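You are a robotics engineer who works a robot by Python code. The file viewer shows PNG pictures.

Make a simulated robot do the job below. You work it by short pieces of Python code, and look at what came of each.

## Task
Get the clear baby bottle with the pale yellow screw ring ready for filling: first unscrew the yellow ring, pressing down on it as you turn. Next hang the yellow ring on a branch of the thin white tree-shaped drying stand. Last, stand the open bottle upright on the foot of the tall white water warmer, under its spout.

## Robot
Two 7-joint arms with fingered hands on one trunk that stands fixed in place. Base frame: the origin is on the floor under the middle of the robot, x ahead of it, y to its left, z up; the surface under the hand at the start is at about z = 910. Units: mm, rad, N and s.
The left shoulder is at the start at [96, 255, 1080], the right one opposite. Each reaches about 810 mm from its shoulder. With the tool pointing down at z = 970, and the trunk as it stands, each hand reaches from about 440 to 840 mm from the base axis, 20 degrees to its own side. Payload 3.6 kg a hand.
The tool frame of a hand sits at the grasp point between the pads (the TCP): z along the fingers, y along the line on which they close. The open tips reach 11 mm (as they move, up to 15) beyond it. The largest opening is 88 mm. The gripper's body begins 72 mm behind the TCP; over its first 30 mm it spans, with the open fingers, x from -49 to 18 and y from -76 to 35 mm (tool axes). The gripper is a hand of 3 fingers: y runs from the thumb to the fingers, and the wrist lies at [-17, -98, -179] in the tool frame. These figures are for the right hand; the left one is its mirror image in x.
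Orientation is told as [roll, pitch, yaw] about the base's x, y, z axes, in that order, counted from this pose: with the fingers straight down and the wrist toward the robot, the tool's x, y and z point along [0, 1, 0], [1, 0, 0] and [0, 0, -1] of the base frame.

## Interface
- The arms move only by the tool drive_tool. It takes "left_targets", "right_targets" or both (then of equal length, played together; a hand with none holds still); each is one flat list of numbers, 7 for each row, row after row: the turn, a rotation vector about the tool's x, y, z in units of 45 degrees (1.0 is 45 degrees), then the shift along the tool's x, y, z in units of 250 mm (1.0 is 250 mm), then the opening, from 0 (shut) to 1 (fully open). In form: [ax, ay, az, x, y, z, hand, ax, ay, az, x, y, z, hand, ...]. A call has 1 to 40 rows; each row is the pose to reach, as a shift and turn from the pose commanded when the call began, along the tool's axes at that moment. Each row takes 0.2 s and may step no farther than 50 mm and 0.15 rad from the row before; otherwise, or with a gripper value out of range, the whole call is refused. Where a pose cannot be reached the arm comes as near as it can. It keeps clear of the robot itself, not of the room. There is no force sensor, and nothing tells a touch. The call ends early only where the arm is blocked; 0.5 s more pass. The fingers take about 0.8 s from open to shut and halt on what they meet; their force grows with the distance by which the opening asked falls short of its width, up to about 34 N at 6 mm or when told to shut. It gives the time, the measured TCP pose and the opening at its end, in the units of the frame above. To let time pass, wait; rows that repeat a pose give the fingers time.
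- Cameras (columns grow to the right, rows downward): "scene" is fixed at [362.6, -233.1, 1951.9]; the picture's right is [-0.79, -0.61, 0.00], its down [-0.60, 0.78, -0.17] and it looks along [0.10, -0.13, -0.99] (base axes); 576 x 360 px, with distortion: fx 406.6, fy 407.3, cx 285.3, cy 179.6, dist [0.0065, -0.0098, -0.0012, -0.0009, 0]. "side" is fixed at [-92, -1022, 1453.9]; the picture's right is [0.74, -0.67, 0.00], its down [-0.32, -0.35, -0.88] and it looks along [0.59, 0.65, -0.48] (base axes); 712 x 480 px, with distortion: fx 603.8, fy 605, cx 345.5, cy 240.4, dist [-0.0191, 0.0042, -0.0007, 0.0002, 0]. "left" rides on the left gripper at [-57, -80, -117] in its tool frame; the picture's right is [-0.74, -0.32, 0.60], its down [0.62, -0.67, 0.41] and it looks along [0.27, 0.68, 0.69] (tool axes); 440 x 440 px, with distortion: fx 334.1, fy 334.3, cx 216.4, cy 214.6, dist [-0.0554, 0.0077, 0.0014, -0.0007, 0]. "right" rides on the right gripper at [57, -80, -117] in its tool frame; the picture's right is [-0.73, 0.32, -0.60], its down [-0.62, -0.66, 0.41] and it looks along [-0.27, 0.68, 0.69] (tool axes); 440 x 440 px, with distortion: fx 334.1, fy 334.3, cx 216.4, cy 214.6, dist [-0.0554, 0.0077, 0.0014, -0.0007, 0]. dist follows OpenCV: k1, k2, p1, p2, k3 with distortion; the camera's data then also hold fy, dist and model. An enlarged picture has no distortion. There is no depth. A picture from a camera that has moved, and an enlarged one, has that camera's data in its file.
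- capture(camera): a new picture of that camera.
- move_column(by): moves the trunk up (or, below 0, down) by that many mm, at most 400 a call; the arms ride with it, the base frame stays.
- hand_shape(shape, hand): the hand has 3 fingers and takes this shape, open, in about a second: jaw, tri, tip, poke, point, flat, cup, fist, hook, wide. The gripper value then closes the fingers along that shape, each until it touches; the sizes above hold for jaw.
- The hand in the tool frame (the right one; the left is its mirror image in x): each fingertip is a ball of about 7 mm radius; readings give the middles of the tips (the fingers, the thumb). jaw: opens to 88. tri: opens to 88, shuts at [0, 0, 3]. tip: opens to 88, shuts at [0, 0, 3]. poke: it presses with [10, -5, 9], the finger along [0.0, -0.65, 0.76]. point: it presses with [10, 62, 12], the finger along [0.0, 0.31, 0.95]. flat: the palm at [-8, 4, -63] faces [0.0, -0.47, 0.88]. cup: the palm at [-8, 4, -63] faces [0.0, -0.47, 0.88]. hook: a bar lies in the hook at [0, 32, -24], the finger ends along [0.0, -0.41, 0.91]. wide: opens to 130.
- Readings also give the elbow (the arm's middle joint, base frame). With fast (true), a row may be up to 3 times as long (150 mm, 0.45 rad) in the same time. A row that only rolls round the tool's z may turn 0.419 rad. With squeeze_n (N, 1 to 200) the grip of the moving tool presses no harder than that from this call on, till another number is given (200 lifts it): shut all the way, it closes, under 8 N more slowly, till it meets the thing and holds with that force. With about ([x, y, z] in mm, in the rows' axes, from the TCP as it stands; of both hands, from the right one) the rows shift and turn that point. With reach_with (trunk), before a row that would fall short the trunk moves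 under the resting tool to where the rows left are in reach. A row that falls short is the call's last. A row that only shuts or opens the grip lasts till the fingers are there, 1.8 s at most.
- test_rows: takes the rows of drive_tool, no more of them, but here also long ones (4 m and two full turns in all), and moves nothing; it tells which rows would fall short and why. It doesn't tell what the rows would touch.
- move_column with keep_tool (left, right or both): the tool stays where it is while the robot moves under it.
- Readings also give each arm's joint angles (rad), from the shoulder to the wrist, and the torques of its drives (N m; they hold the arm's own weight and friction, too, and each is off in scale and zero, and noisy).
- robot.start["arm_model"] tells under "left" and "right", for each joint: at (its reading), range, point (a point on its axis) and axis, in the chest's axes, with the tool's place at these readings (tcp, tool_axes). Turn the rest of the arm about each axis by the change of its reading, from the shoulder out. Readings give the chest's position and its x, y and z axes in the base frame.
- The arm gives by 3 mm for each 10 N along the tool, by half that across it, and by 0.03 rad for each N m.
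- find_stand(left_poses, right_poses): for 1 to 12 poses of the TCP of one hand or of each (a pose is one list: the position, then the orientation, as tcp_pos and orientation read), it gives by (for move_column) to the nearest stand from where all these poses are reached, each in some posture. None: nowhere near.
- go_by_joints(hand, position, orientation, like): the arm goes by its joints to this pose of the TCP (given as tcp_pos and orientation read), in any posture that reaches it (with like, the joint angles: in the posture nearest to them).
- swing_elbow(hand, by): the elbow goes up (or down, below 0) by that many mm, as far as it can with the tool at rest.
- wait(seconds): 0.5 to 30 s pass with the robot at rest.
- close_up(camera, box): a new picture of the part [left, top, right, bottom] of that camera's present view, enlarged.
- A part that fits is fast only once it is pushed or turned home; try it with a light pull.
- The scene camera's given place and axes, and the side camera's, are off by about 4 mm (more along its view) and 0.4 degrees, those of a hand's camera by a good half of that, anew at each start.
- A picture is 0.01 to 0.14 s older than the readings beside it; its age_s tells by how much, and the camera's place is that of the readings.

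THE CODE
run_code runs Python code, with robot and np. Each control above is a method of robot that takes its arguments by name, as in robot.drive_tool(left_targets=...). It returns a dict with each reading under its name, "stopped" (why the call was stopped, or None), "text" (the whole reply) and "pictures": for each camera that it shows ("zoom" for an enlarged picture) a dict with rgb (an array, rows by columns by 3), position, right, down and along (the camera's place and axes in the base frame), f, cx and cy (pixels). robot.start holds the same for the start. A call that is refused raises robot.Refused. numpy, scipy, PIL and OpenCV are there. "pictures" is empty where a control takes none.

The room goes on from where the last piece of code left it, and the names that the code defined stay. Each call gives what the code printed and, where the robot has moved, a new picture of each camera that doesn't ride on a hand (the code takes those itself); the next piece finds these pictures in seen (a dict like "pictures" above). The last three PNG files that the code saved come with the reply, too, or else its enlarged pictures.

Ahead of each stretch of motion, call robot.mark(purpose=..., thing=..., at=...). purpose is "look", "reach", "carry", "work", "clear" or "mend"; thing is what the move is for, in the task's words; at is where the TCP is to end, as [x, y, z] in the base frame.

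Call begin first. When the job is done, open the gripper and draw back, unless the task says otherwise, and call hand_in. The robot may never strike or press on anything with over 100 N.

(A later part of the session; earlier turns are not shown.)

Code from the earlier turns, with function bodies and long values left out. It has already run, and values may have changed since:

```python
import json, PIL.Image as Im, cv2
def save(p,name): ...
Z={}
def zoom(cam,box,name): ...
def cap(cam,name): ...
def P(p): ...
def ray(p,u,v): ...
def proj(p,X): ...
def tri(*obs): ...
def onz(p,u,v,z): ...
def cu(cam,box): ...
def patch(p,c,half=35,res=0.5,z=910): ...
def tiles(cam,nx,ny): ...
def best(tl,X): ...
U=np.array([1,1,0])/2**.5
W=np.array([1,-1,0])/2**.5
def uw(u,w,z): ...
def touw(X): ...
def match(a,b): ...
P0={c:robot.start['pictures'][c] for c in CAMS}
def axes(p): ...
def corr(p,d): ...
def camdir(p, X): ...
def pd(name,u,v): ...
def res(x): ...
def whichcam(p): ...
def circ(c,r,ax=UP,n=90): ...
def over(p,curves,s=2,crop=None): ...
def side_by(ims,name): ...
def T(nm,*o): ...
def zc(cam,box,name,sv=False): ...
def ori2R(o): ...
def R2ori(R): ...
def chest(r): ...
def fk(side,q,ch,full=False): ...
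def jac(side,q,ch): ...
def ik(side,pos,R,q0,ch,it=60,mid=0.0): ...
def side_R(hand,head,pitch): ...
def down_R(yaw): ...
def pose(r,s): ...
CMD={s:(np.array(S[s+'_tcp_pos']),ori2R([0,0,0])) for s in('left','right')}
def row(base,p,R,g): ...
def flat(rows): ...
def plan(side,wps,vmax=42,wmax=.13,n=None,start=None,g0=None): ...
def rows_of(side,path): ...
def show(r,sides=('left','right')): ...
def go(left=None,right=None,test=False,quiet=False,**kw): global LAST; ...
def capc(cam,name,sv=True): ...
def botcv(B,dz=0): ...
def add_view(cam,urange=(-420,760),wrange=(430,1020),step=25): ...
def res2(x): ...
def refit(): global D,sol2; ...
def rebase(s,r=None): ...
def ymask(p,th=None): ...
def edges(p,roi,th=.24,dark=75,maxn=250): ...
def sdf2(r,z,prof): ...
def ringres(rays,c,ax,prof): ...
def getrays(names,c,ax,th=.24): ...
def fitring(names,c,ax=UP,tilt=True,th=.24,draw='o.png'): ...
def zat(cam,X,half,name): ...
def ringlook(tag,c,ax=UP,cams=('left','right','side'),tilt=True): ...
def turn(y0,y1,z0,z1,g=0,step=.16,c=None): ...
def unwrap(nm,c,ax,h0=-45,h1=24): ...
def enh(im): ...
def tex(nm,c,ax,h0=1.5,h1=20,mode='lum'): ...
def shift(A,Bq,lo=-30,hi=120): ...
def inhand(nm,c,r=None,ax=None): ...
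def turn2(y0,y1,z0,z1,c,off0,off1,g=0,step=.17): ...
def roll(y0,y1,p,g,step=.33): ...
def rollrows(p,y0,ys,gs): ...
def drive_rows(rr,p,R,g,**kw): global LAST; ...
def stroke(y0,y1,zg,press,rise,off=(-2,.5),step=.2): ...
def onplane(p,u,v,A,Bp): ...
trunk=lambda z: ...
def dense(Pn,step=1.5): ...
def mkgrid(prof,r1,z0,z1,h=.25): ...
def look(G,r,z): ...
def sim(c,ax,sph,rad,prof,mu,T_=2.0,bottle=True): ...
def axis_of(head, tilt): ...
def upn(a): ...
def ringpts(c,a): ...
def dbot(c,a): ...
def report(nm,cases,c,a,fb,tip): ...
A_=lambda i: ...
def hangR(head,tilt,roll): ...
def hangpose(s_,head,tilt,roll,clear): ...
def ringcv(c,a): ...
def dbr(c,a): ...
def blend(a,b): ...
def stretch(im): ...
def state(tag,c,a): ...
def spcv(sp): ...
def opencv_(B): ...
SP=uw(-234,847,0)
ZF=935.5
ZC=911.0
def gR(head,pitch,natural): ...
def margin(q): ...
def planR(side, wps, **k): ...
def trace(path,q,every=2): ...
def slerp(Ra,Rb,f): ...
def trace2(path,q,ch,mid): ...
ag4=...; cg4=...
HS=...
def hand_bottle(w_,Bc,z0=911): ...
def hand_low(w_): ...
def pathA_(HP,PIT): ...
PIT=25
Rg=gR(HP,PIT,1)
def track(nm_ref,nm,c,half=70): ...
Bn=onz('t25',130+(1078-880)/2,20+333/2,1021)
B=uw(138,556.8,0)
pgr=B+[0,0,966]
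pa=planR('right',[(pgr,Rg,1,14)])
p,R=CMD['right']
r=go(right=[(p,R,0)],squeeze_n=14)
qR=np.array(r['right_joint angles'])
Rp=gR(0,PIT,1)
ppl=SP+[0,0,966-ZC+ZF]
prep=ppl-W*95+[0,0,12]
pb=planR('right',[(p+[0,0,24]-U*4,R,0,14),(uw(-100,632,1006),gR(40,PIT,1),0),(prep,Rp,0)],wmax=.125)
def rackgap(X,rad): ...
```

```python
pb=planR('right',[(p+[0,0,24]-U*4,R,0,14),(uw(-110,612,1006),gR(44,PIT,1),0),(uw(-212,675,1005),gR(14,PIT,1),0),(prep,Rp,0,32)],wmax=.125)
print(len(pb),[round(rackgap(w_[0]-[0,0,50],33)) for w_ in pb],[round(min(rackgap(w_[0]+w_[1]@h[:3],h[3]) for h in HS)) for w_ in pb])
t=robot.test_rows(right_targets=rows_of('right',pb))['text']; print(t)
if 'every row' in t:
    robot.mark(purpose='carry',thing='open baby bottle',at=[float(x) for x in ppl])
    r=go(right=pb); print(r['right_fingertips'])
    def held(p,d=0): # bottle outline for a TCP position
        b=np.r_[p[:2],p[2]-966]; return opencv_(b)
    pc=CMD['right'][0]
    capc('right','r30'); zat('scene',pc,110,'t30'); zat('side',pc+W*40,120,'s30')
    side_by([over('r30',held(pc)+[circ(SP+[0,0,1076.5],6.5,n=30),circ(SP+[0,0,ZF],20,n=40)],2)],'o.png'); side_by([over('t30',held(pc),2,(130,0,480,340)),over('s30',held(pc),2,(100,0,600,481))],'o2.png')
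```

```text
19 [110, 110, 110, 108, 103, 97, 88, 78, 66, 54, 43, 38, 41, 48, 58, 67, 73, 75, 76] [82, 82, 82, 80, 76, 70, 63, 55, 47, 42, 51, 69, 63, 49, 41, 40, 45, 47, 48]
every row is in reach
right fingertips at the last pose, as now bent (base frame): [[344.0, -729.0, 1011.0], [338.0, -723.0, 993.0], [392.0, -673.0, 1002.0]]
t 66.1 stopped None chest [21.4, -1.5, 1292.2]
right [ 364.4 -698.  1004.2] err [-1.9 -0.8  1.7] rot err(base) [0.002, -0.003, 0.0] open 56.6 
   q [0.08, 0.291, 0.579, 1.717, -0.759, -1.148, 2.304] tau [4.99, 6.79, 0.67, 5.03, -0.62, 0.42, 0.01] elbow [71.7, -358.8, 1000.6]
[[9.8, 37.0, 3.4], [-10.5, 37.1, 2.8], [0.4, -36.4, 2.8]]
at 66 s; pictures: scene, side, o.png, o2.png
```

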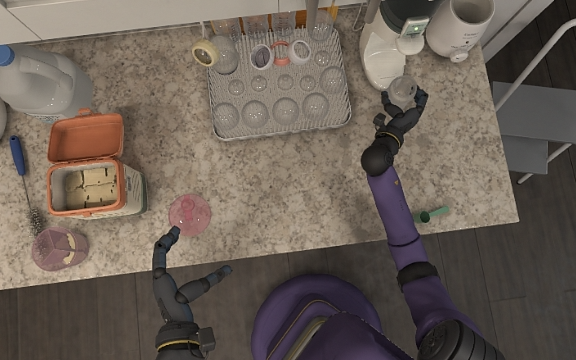

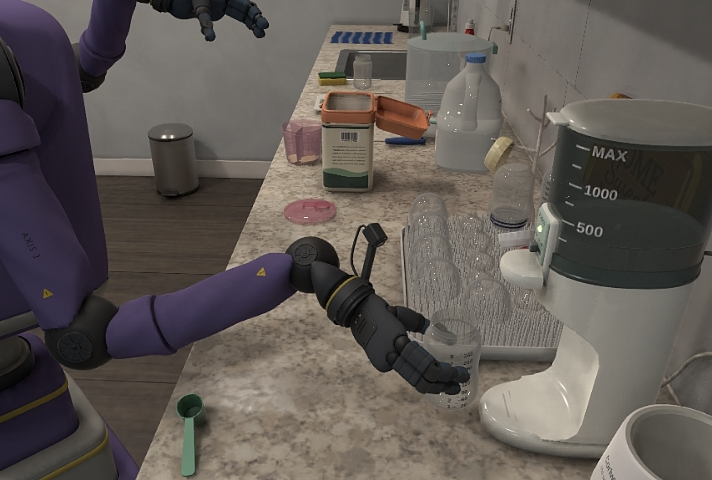

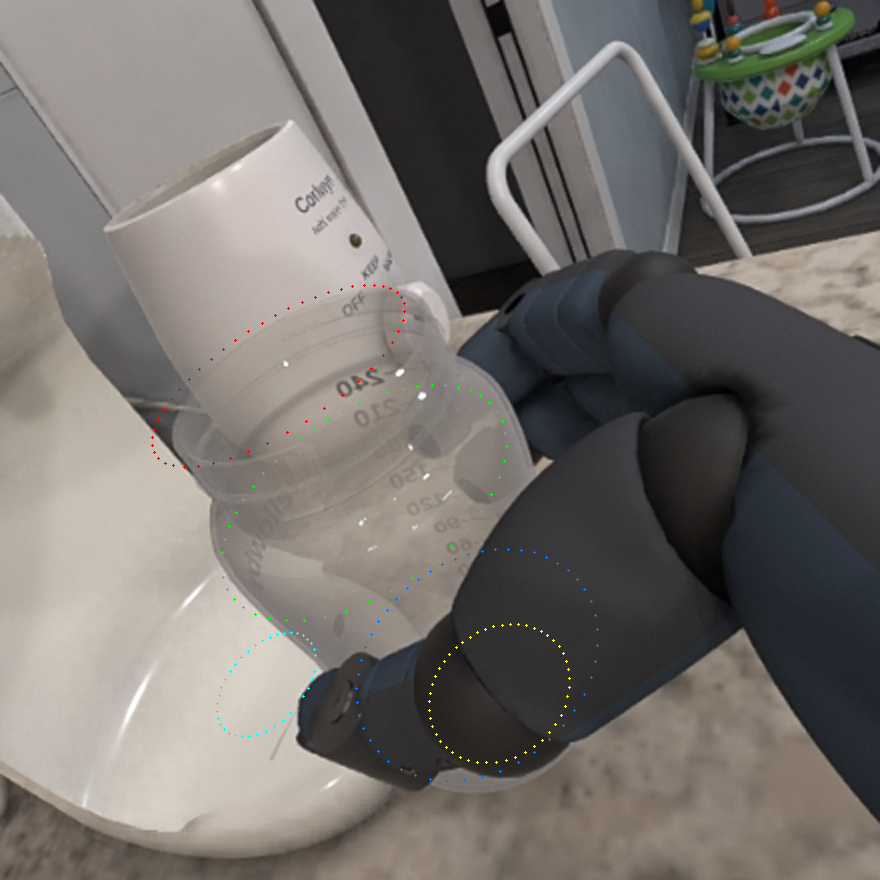

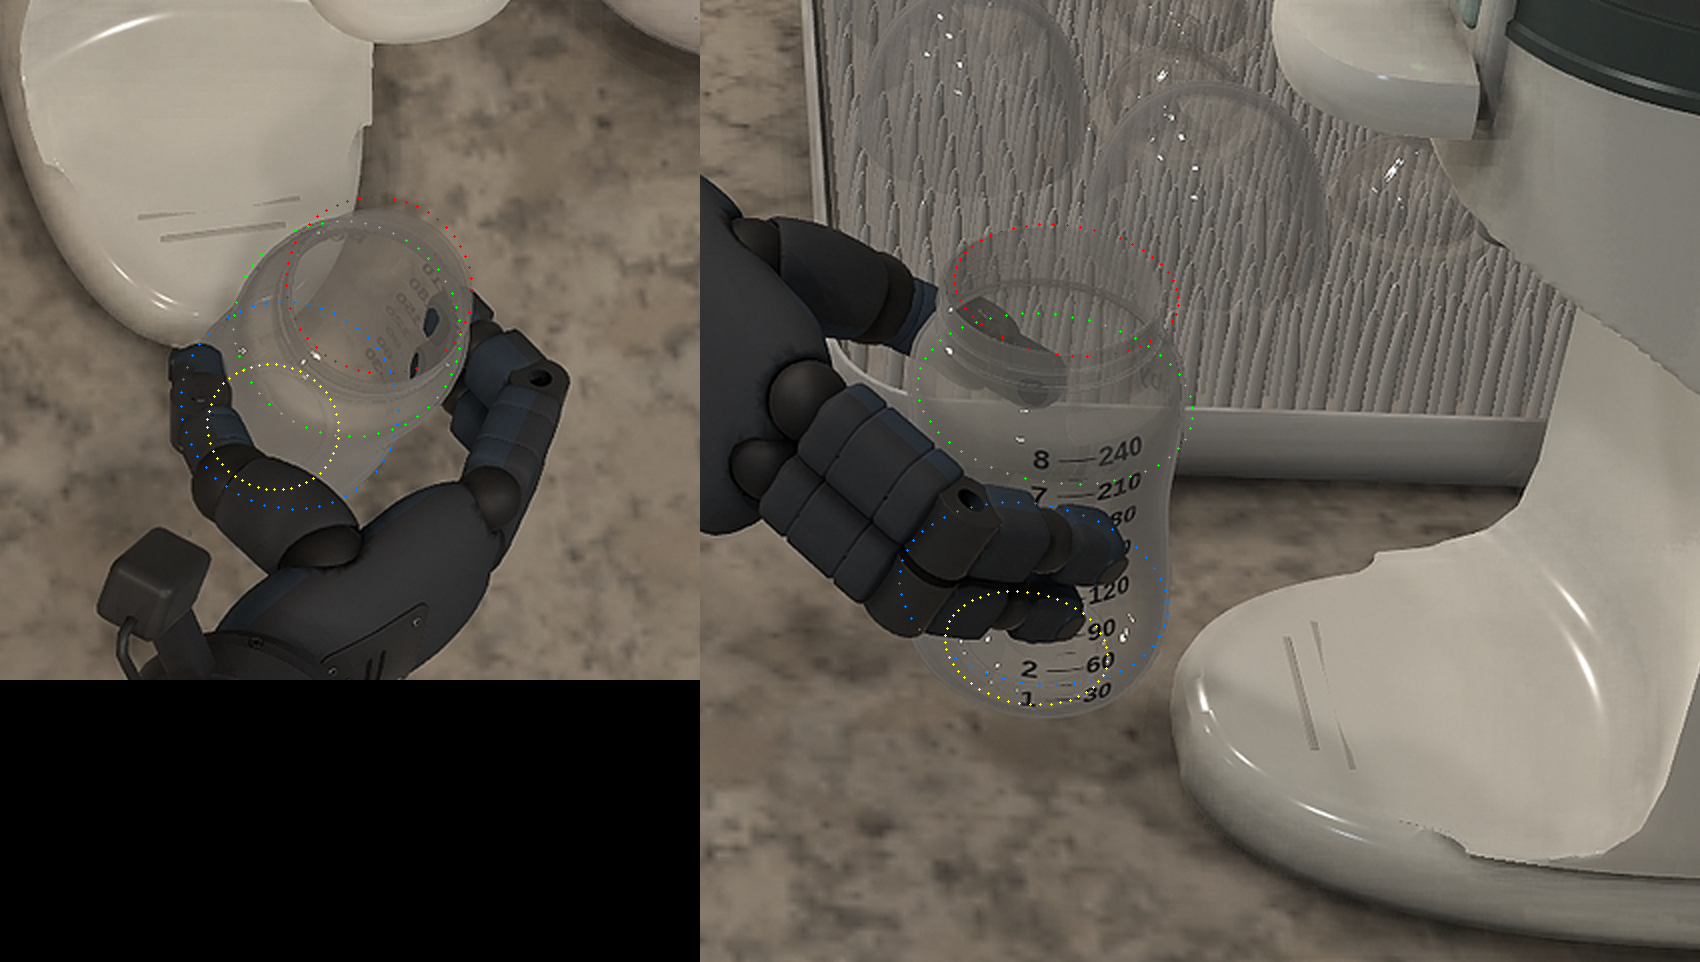

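```python
for uv in[(560/3,68/3),(680/3,125/3),(790/3,190/3)]:
    o,d=ray('r1_w',*uv); print([tuple(touw(o+d*((u_-o@U)/(d@U)))) for u_ in(-190,-205)])
Rp2=gR(0,PIT+1.2,1); ppl=SP+W*1.8+[0,0,966-ZC+ZF]
pc_=planR('right',[(ppl-W*35+[0,0,9],Rp2,0,24),(ppl+[0,0,5],Rp2,0,14)])+[(ppl+[0,0,2],Rp2,0),(ppl-[0,0,.3],Rp2,0)]
t=robot.test_rows(right_targets=rows_of('right',pc_))['text']; print(len(pc_),t)
if 'every row' in t:
    robot.mark(purpose='carry',thing='open baby bottle onto the foot of the water warmer, under its spout',at=[float(x) for x in ppl])
    r=go(right=pc_); print(r['right_fingertips'])
    tg=opencv_(SP+[0,0,ZF-ZC])+[circ(SP+[0,0,1076.5],6.5,n=30)]
    capc('right','r31'); zat('scene',ppl,110,'t31'); zat('side',ppl,120,'s31')
    side_by([over('r31',tg,2)],'o.png'); side_by([over('t31',tg,2,(130,0,480,340)),over('s31',tg,2,(100,0,600,481))],'o2.png')
```

```text
[(np.float64(-190.0), np.float64(882.7), np.float64(1071.8)), (np.float64(-205.0), np.float64(897.6), np.float64(1066.7))]
[(np.float64(-190.0), np.float64(851.5), np.float64(1085.9)), (np.float64(-205.0), np.float64(865.1), np.float64(1081.4))]
[(np.float64(-190.0), np.float64(823.5), np.float64(1096.7)), (np.float64(-205.0), np.float64(835.8), np.float64(1092.8))]
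9 every row is in reach
right fingertips at the last pose, as now bent (base frame): [[413.0, -797.0, 999.0], [407.0, -791.0, 981.0], [461.0, -742.0, 990.0]]
t 68.1 stopped None chest [22.0, -1.9, 1293.4]
right [ 434.4 -765.1  990.8] err [-0.3  0.6  0.6] rot err(base) [-0.007, 0.0, 0.002] open 57.7 
   q [0.374, 0.45, 0.522, 1.21, -0.824, -0.988, 2.405] tau [6.77, 7.74, -0.23, 4.59, -0.5, 0.33, 0.07] elbow [148.2, -406.8, 1040.1]
[[9.8, 37.0, 3.4], [-10.5, 37.1, 2.8], [0.3, -35.5, 3.0]]
at 68 s; pictures: scene, side, o.png, o2.png
```

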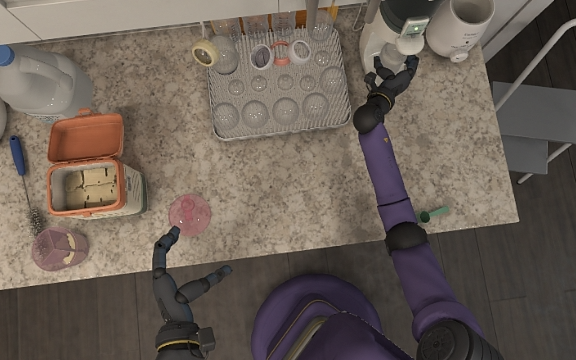

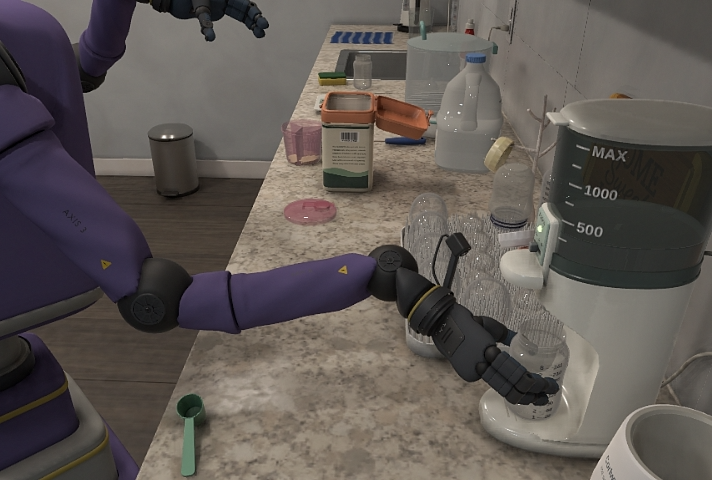

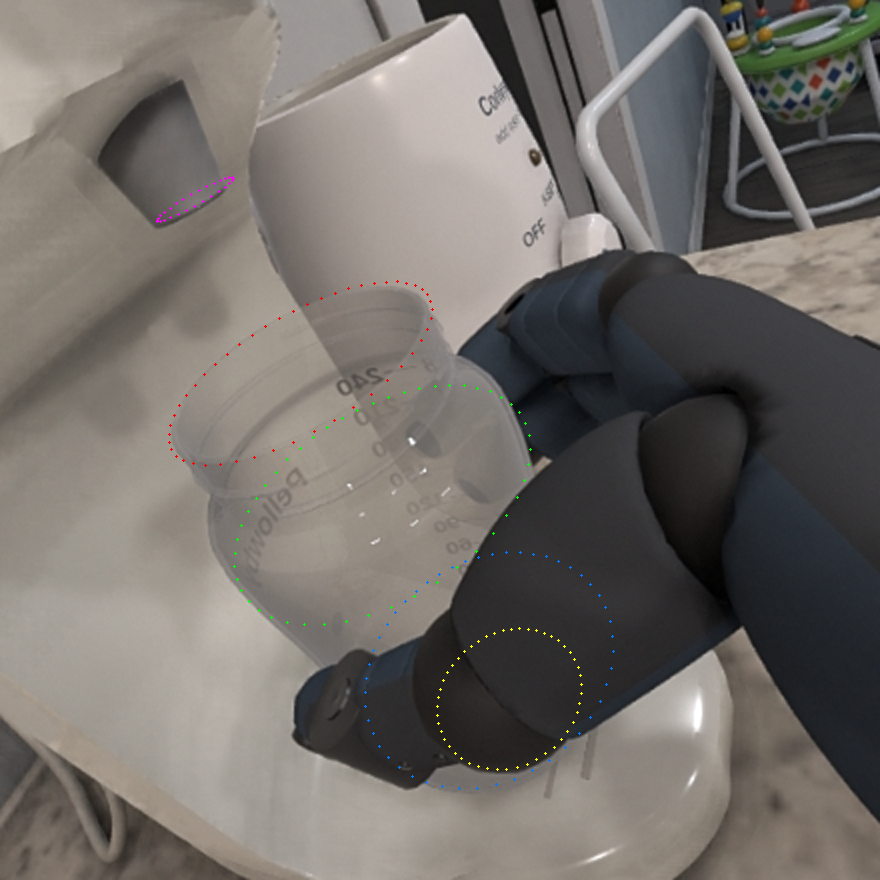

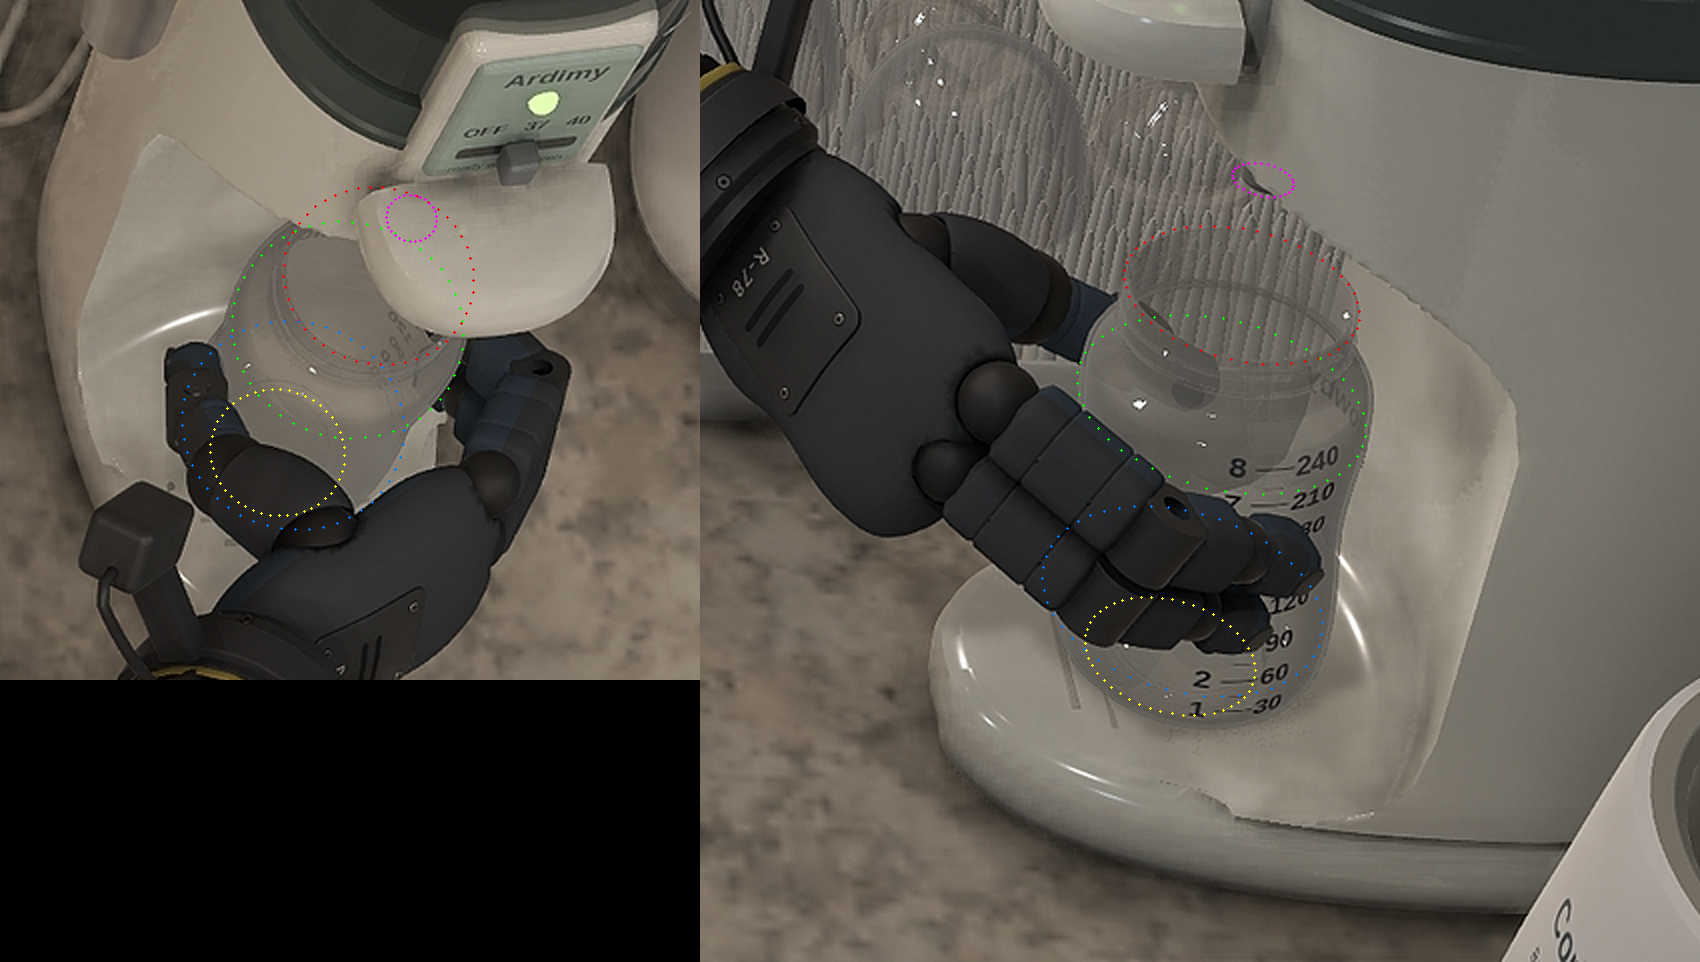

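```python
p,R=CMD['right']; p2=p-[0,0,.7]
robot.mark(purpose='clear',thing='open baby bottle',at=[float(x) for x in p2-W*130+[0,0,45]])
r=go(right=[(p2,R,0),(p2,R,.74),(p2,R,.95)]); print(r['right_fingertips'])
capc('right','r32'); zat('side',ppl,120,'s32')
side_by([over('r32',tg,2),over('s32',tg,2,(100,0,600,481))],'o.png')
```

```text
t 69.5 stopped None chest [22.0, -1.9, 1293.3]
right [ 433.9 -765.3  989.3] err [-0.8  0.4 -0.2] rot err(base) [-0.005, 0.002, 0.002] open 80.3 
   q [0.374, 0.45, 0.522, 1.204, -0.826, -0.986, 2.409] tau [7.77, 7.85, 0.05, 5.26, -0.63, 0.38, 0.05] elbow [148.2, -406.8, 1040.1]
[[10.3, 49.2, 3.4], [-9.9, 49.1, 2.8], [0.5, -49.8, 1.6]]
at 70 s; pictures: scene, side, o.png
```

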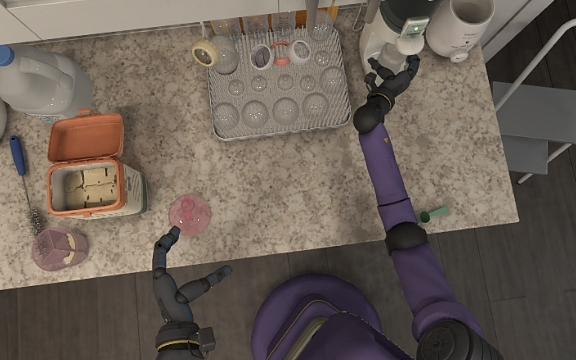

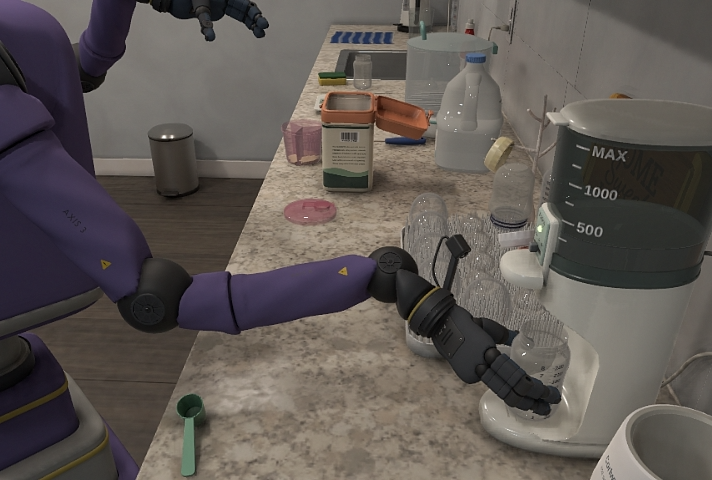

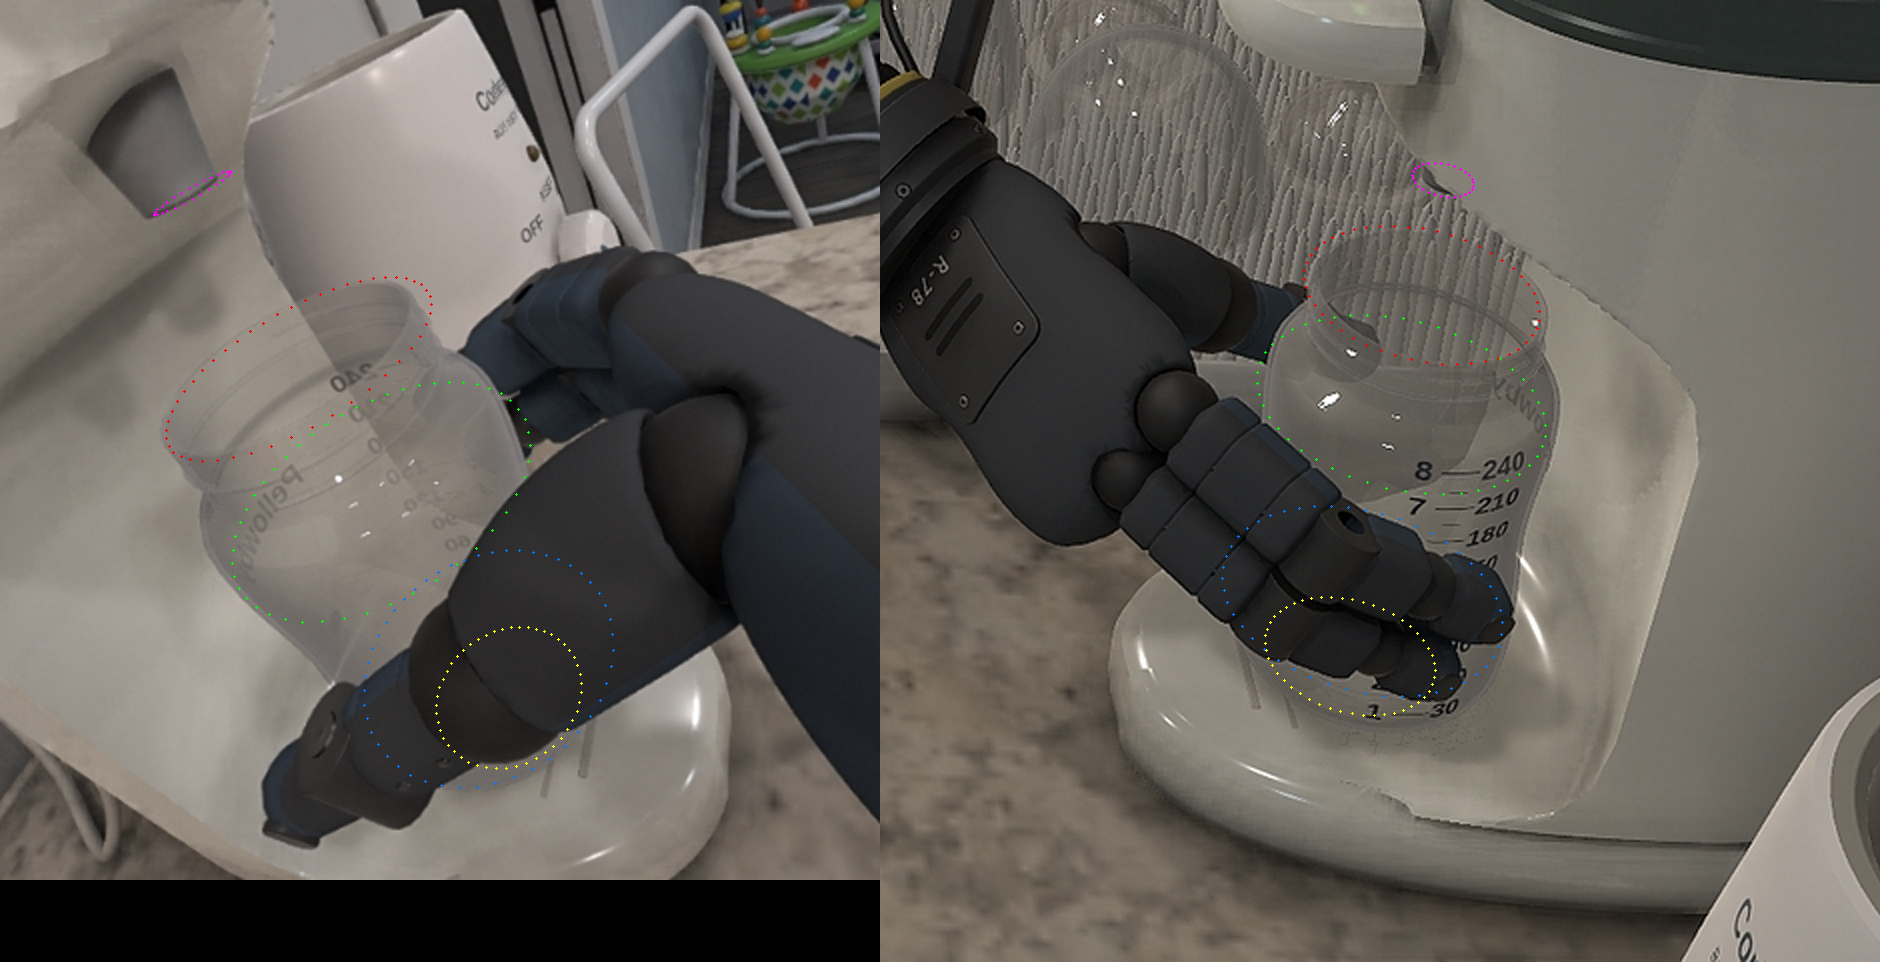

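```python
p,R=CMD['right']
pd_=planR('right',[(p-W*60+[0,0,8],R,1,22),(p-W*190+[0,0,70],R,1,38)])
t=robot.test_rows(right_targets=rows_of('right',pd_))['text']; print(len(pd_),t)
if 'every row' in t:
    robot.mark(purpose='clear',thing='open baby bottle',at=[float(x) for x in pd_[-1][0]])
    r=go(right=pd_)
    cg5,ag5=state('33',cg4,ag4)
    zat('side',ppl,130,'s33w'); zat('scene',ppl,110,'t33w'); capc('right','r33')
    side_by([over('s33w',tg,2,(100,0,600,481)),over('t33w',tg,2,(130,0,480,340))],'o2.png')
    a=cv2.cvtColor(P0['scene']['rgb'],cv2.COLOR_RGB2GRAY); b=cv2.cvtColor(robot.capture(camera='scene')['pictures']['scene']['rgb'],cv2.COLOR_RGB2GRAY)
    Im.fromarray(cv2.resize(np.stack([a,b,b],-1),None,fx=2.5,fy=2.5,interpolation=cv2.INTER_CUBIC)).save('o3.png')
```

```text
8 every row is in reach
right fingertips at the last pose, as now bent (base frame): [[270.0, -671.0, 1068.0], [264.0, -665.0, 1050.0], [336.0, -598.0, 1059.0]]
t 71.5 stopped None chest [20.8, -0.7, 1292.4]
right [ 300.4 -631.5 1060.2] err [ 0.  -0.2  0.7] rot err(base) [-0.002, 0.0, 0.002] open 86.0 
   q [-0.122, 0.229, 0.581, 2.192, -0.679, -1.412, 2.15] tau [2.23, 4.32, 0.89, 4.15, -0.69, 0.57, 0.04] elbow [12.6, -339.8, 992.0]
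ring [ 770.93 -473.47 1081.83] axis [-0.224, 0.917, 0.33] med res 0.22 {'s33b': 124, 't33b': 128}
ring [ 210.3  879.9 1081.8] [ 0.49 -0.81  0.33] bottle gap 2.8 tip h 31.4
top shift px (start = +40) 1 1 0.97
at 72 s; pictures: scene, side, o.png, o2.png, o3.png
```

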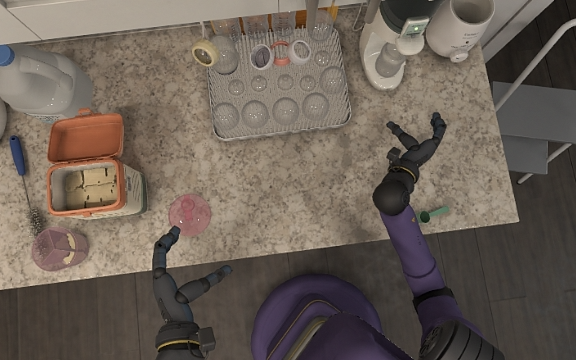

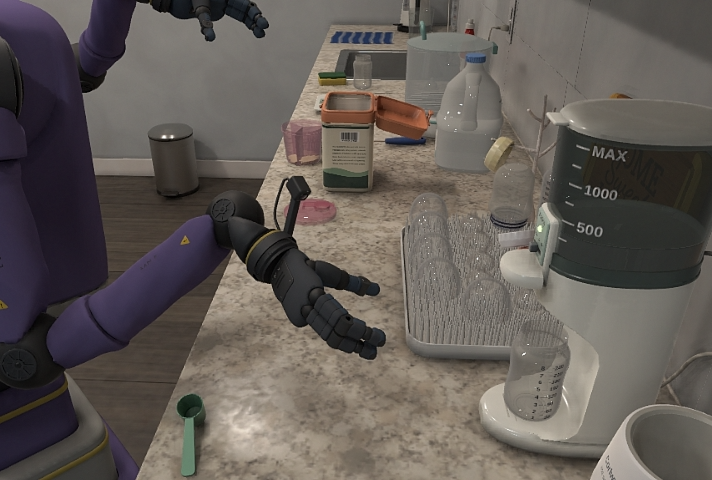

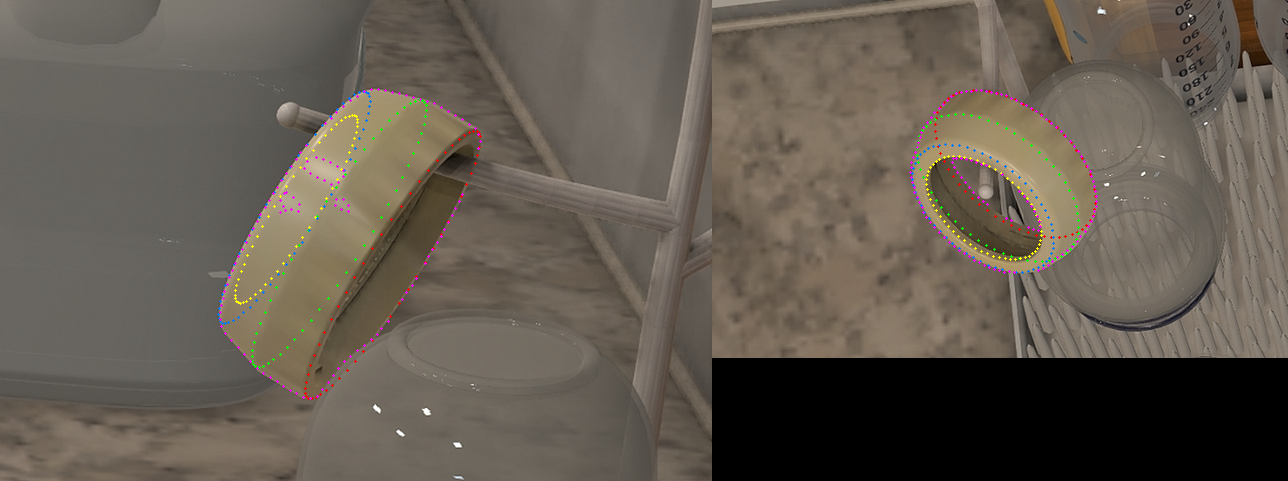

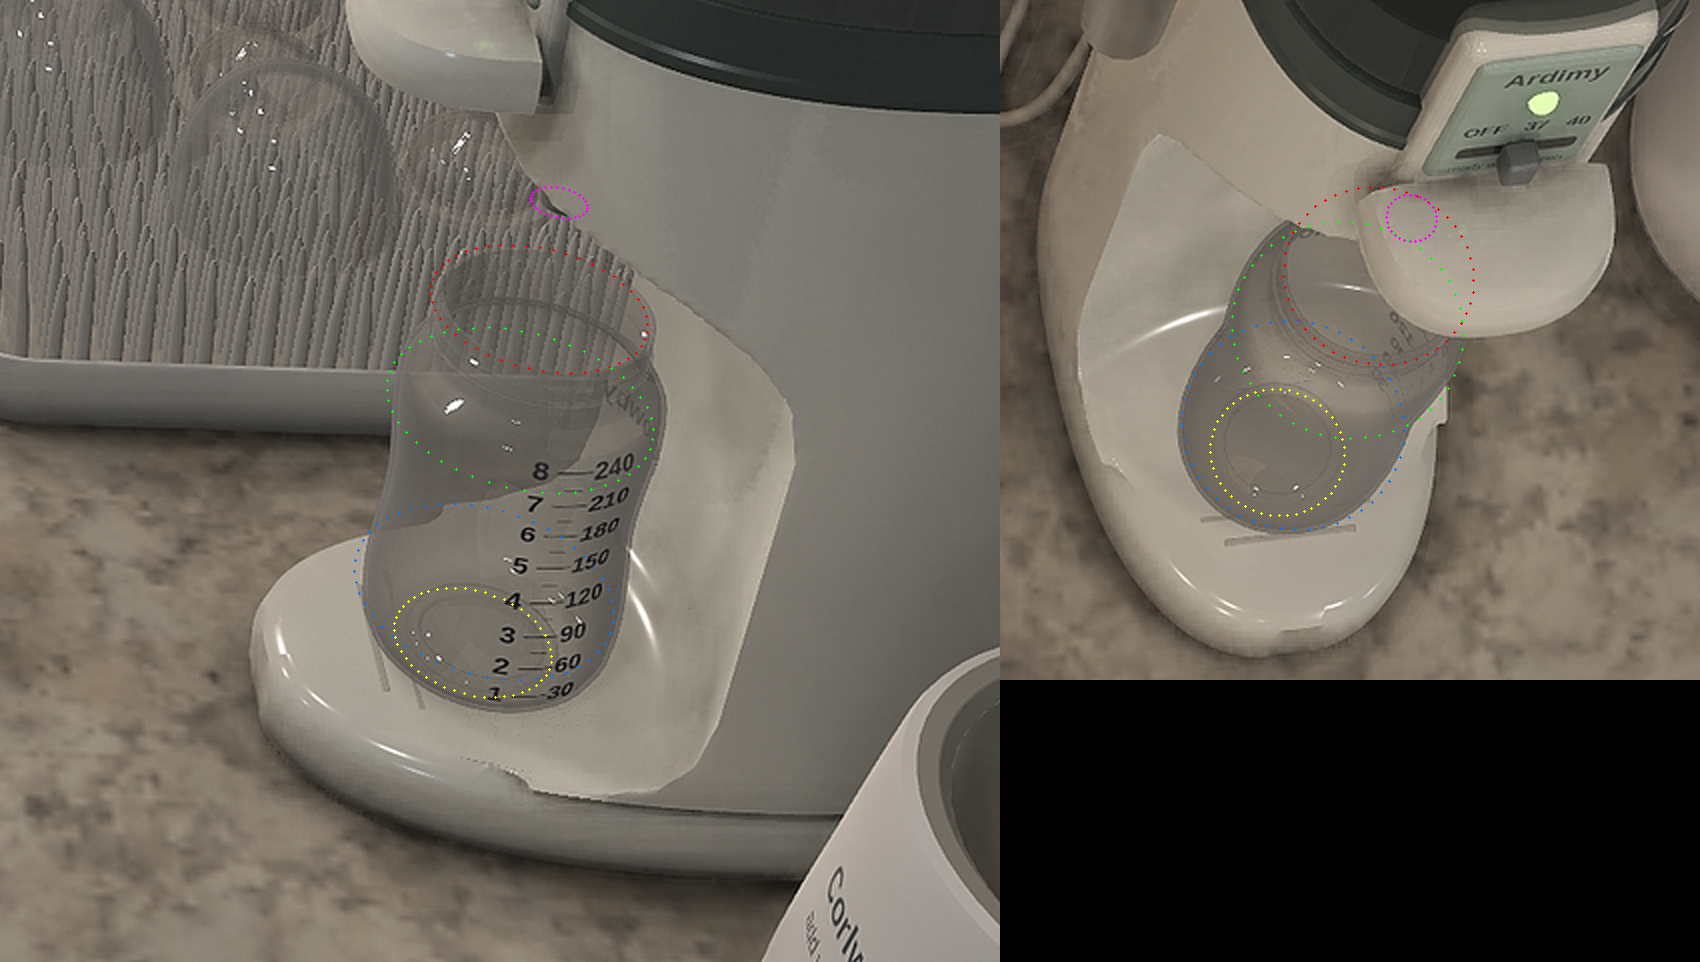

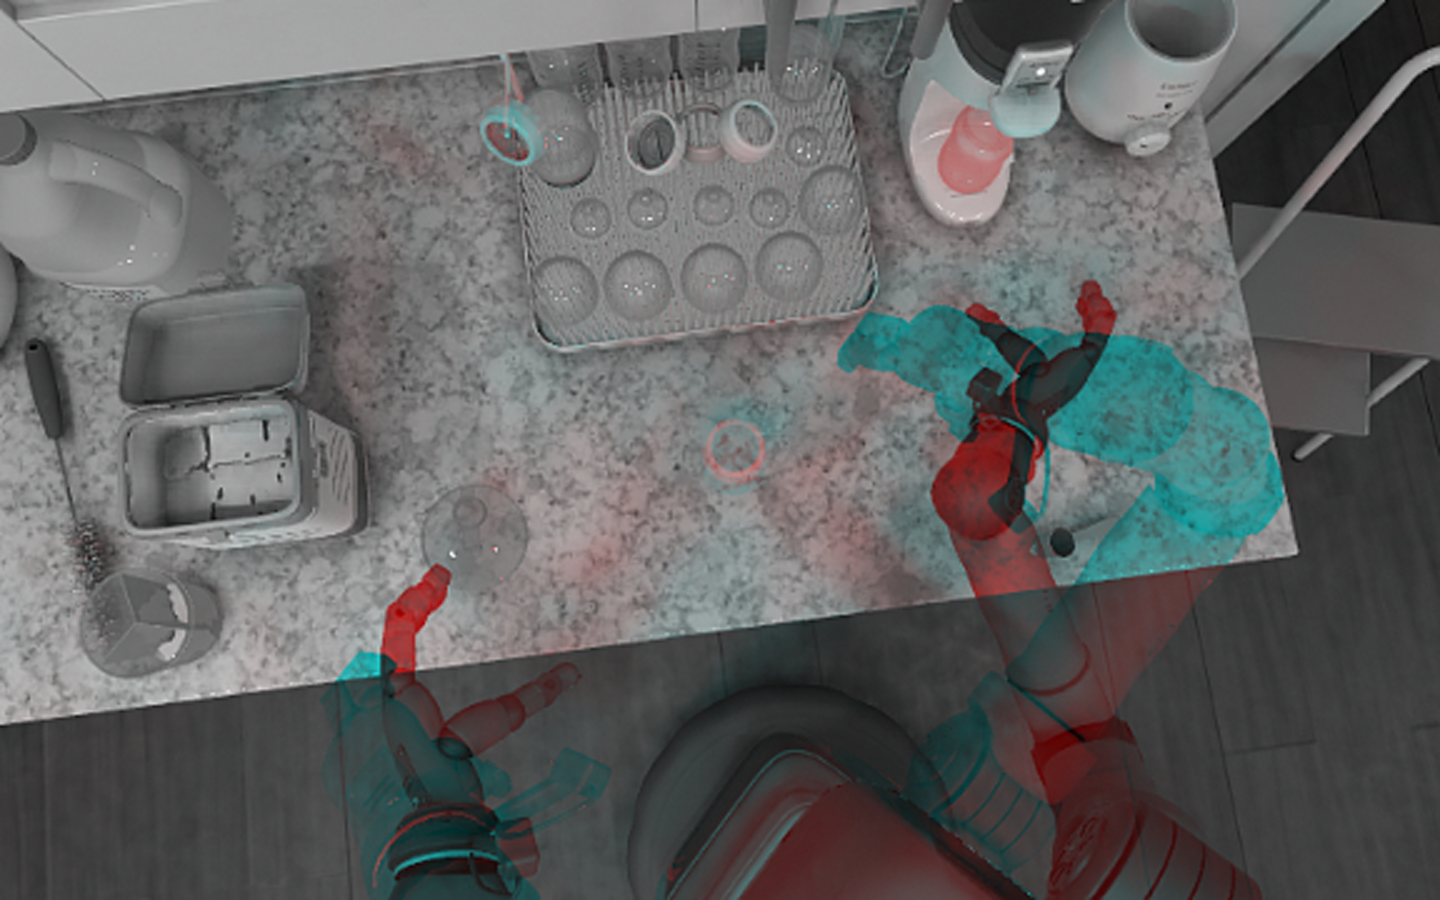

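Request:
hand_in()

```text
Handed in.
```

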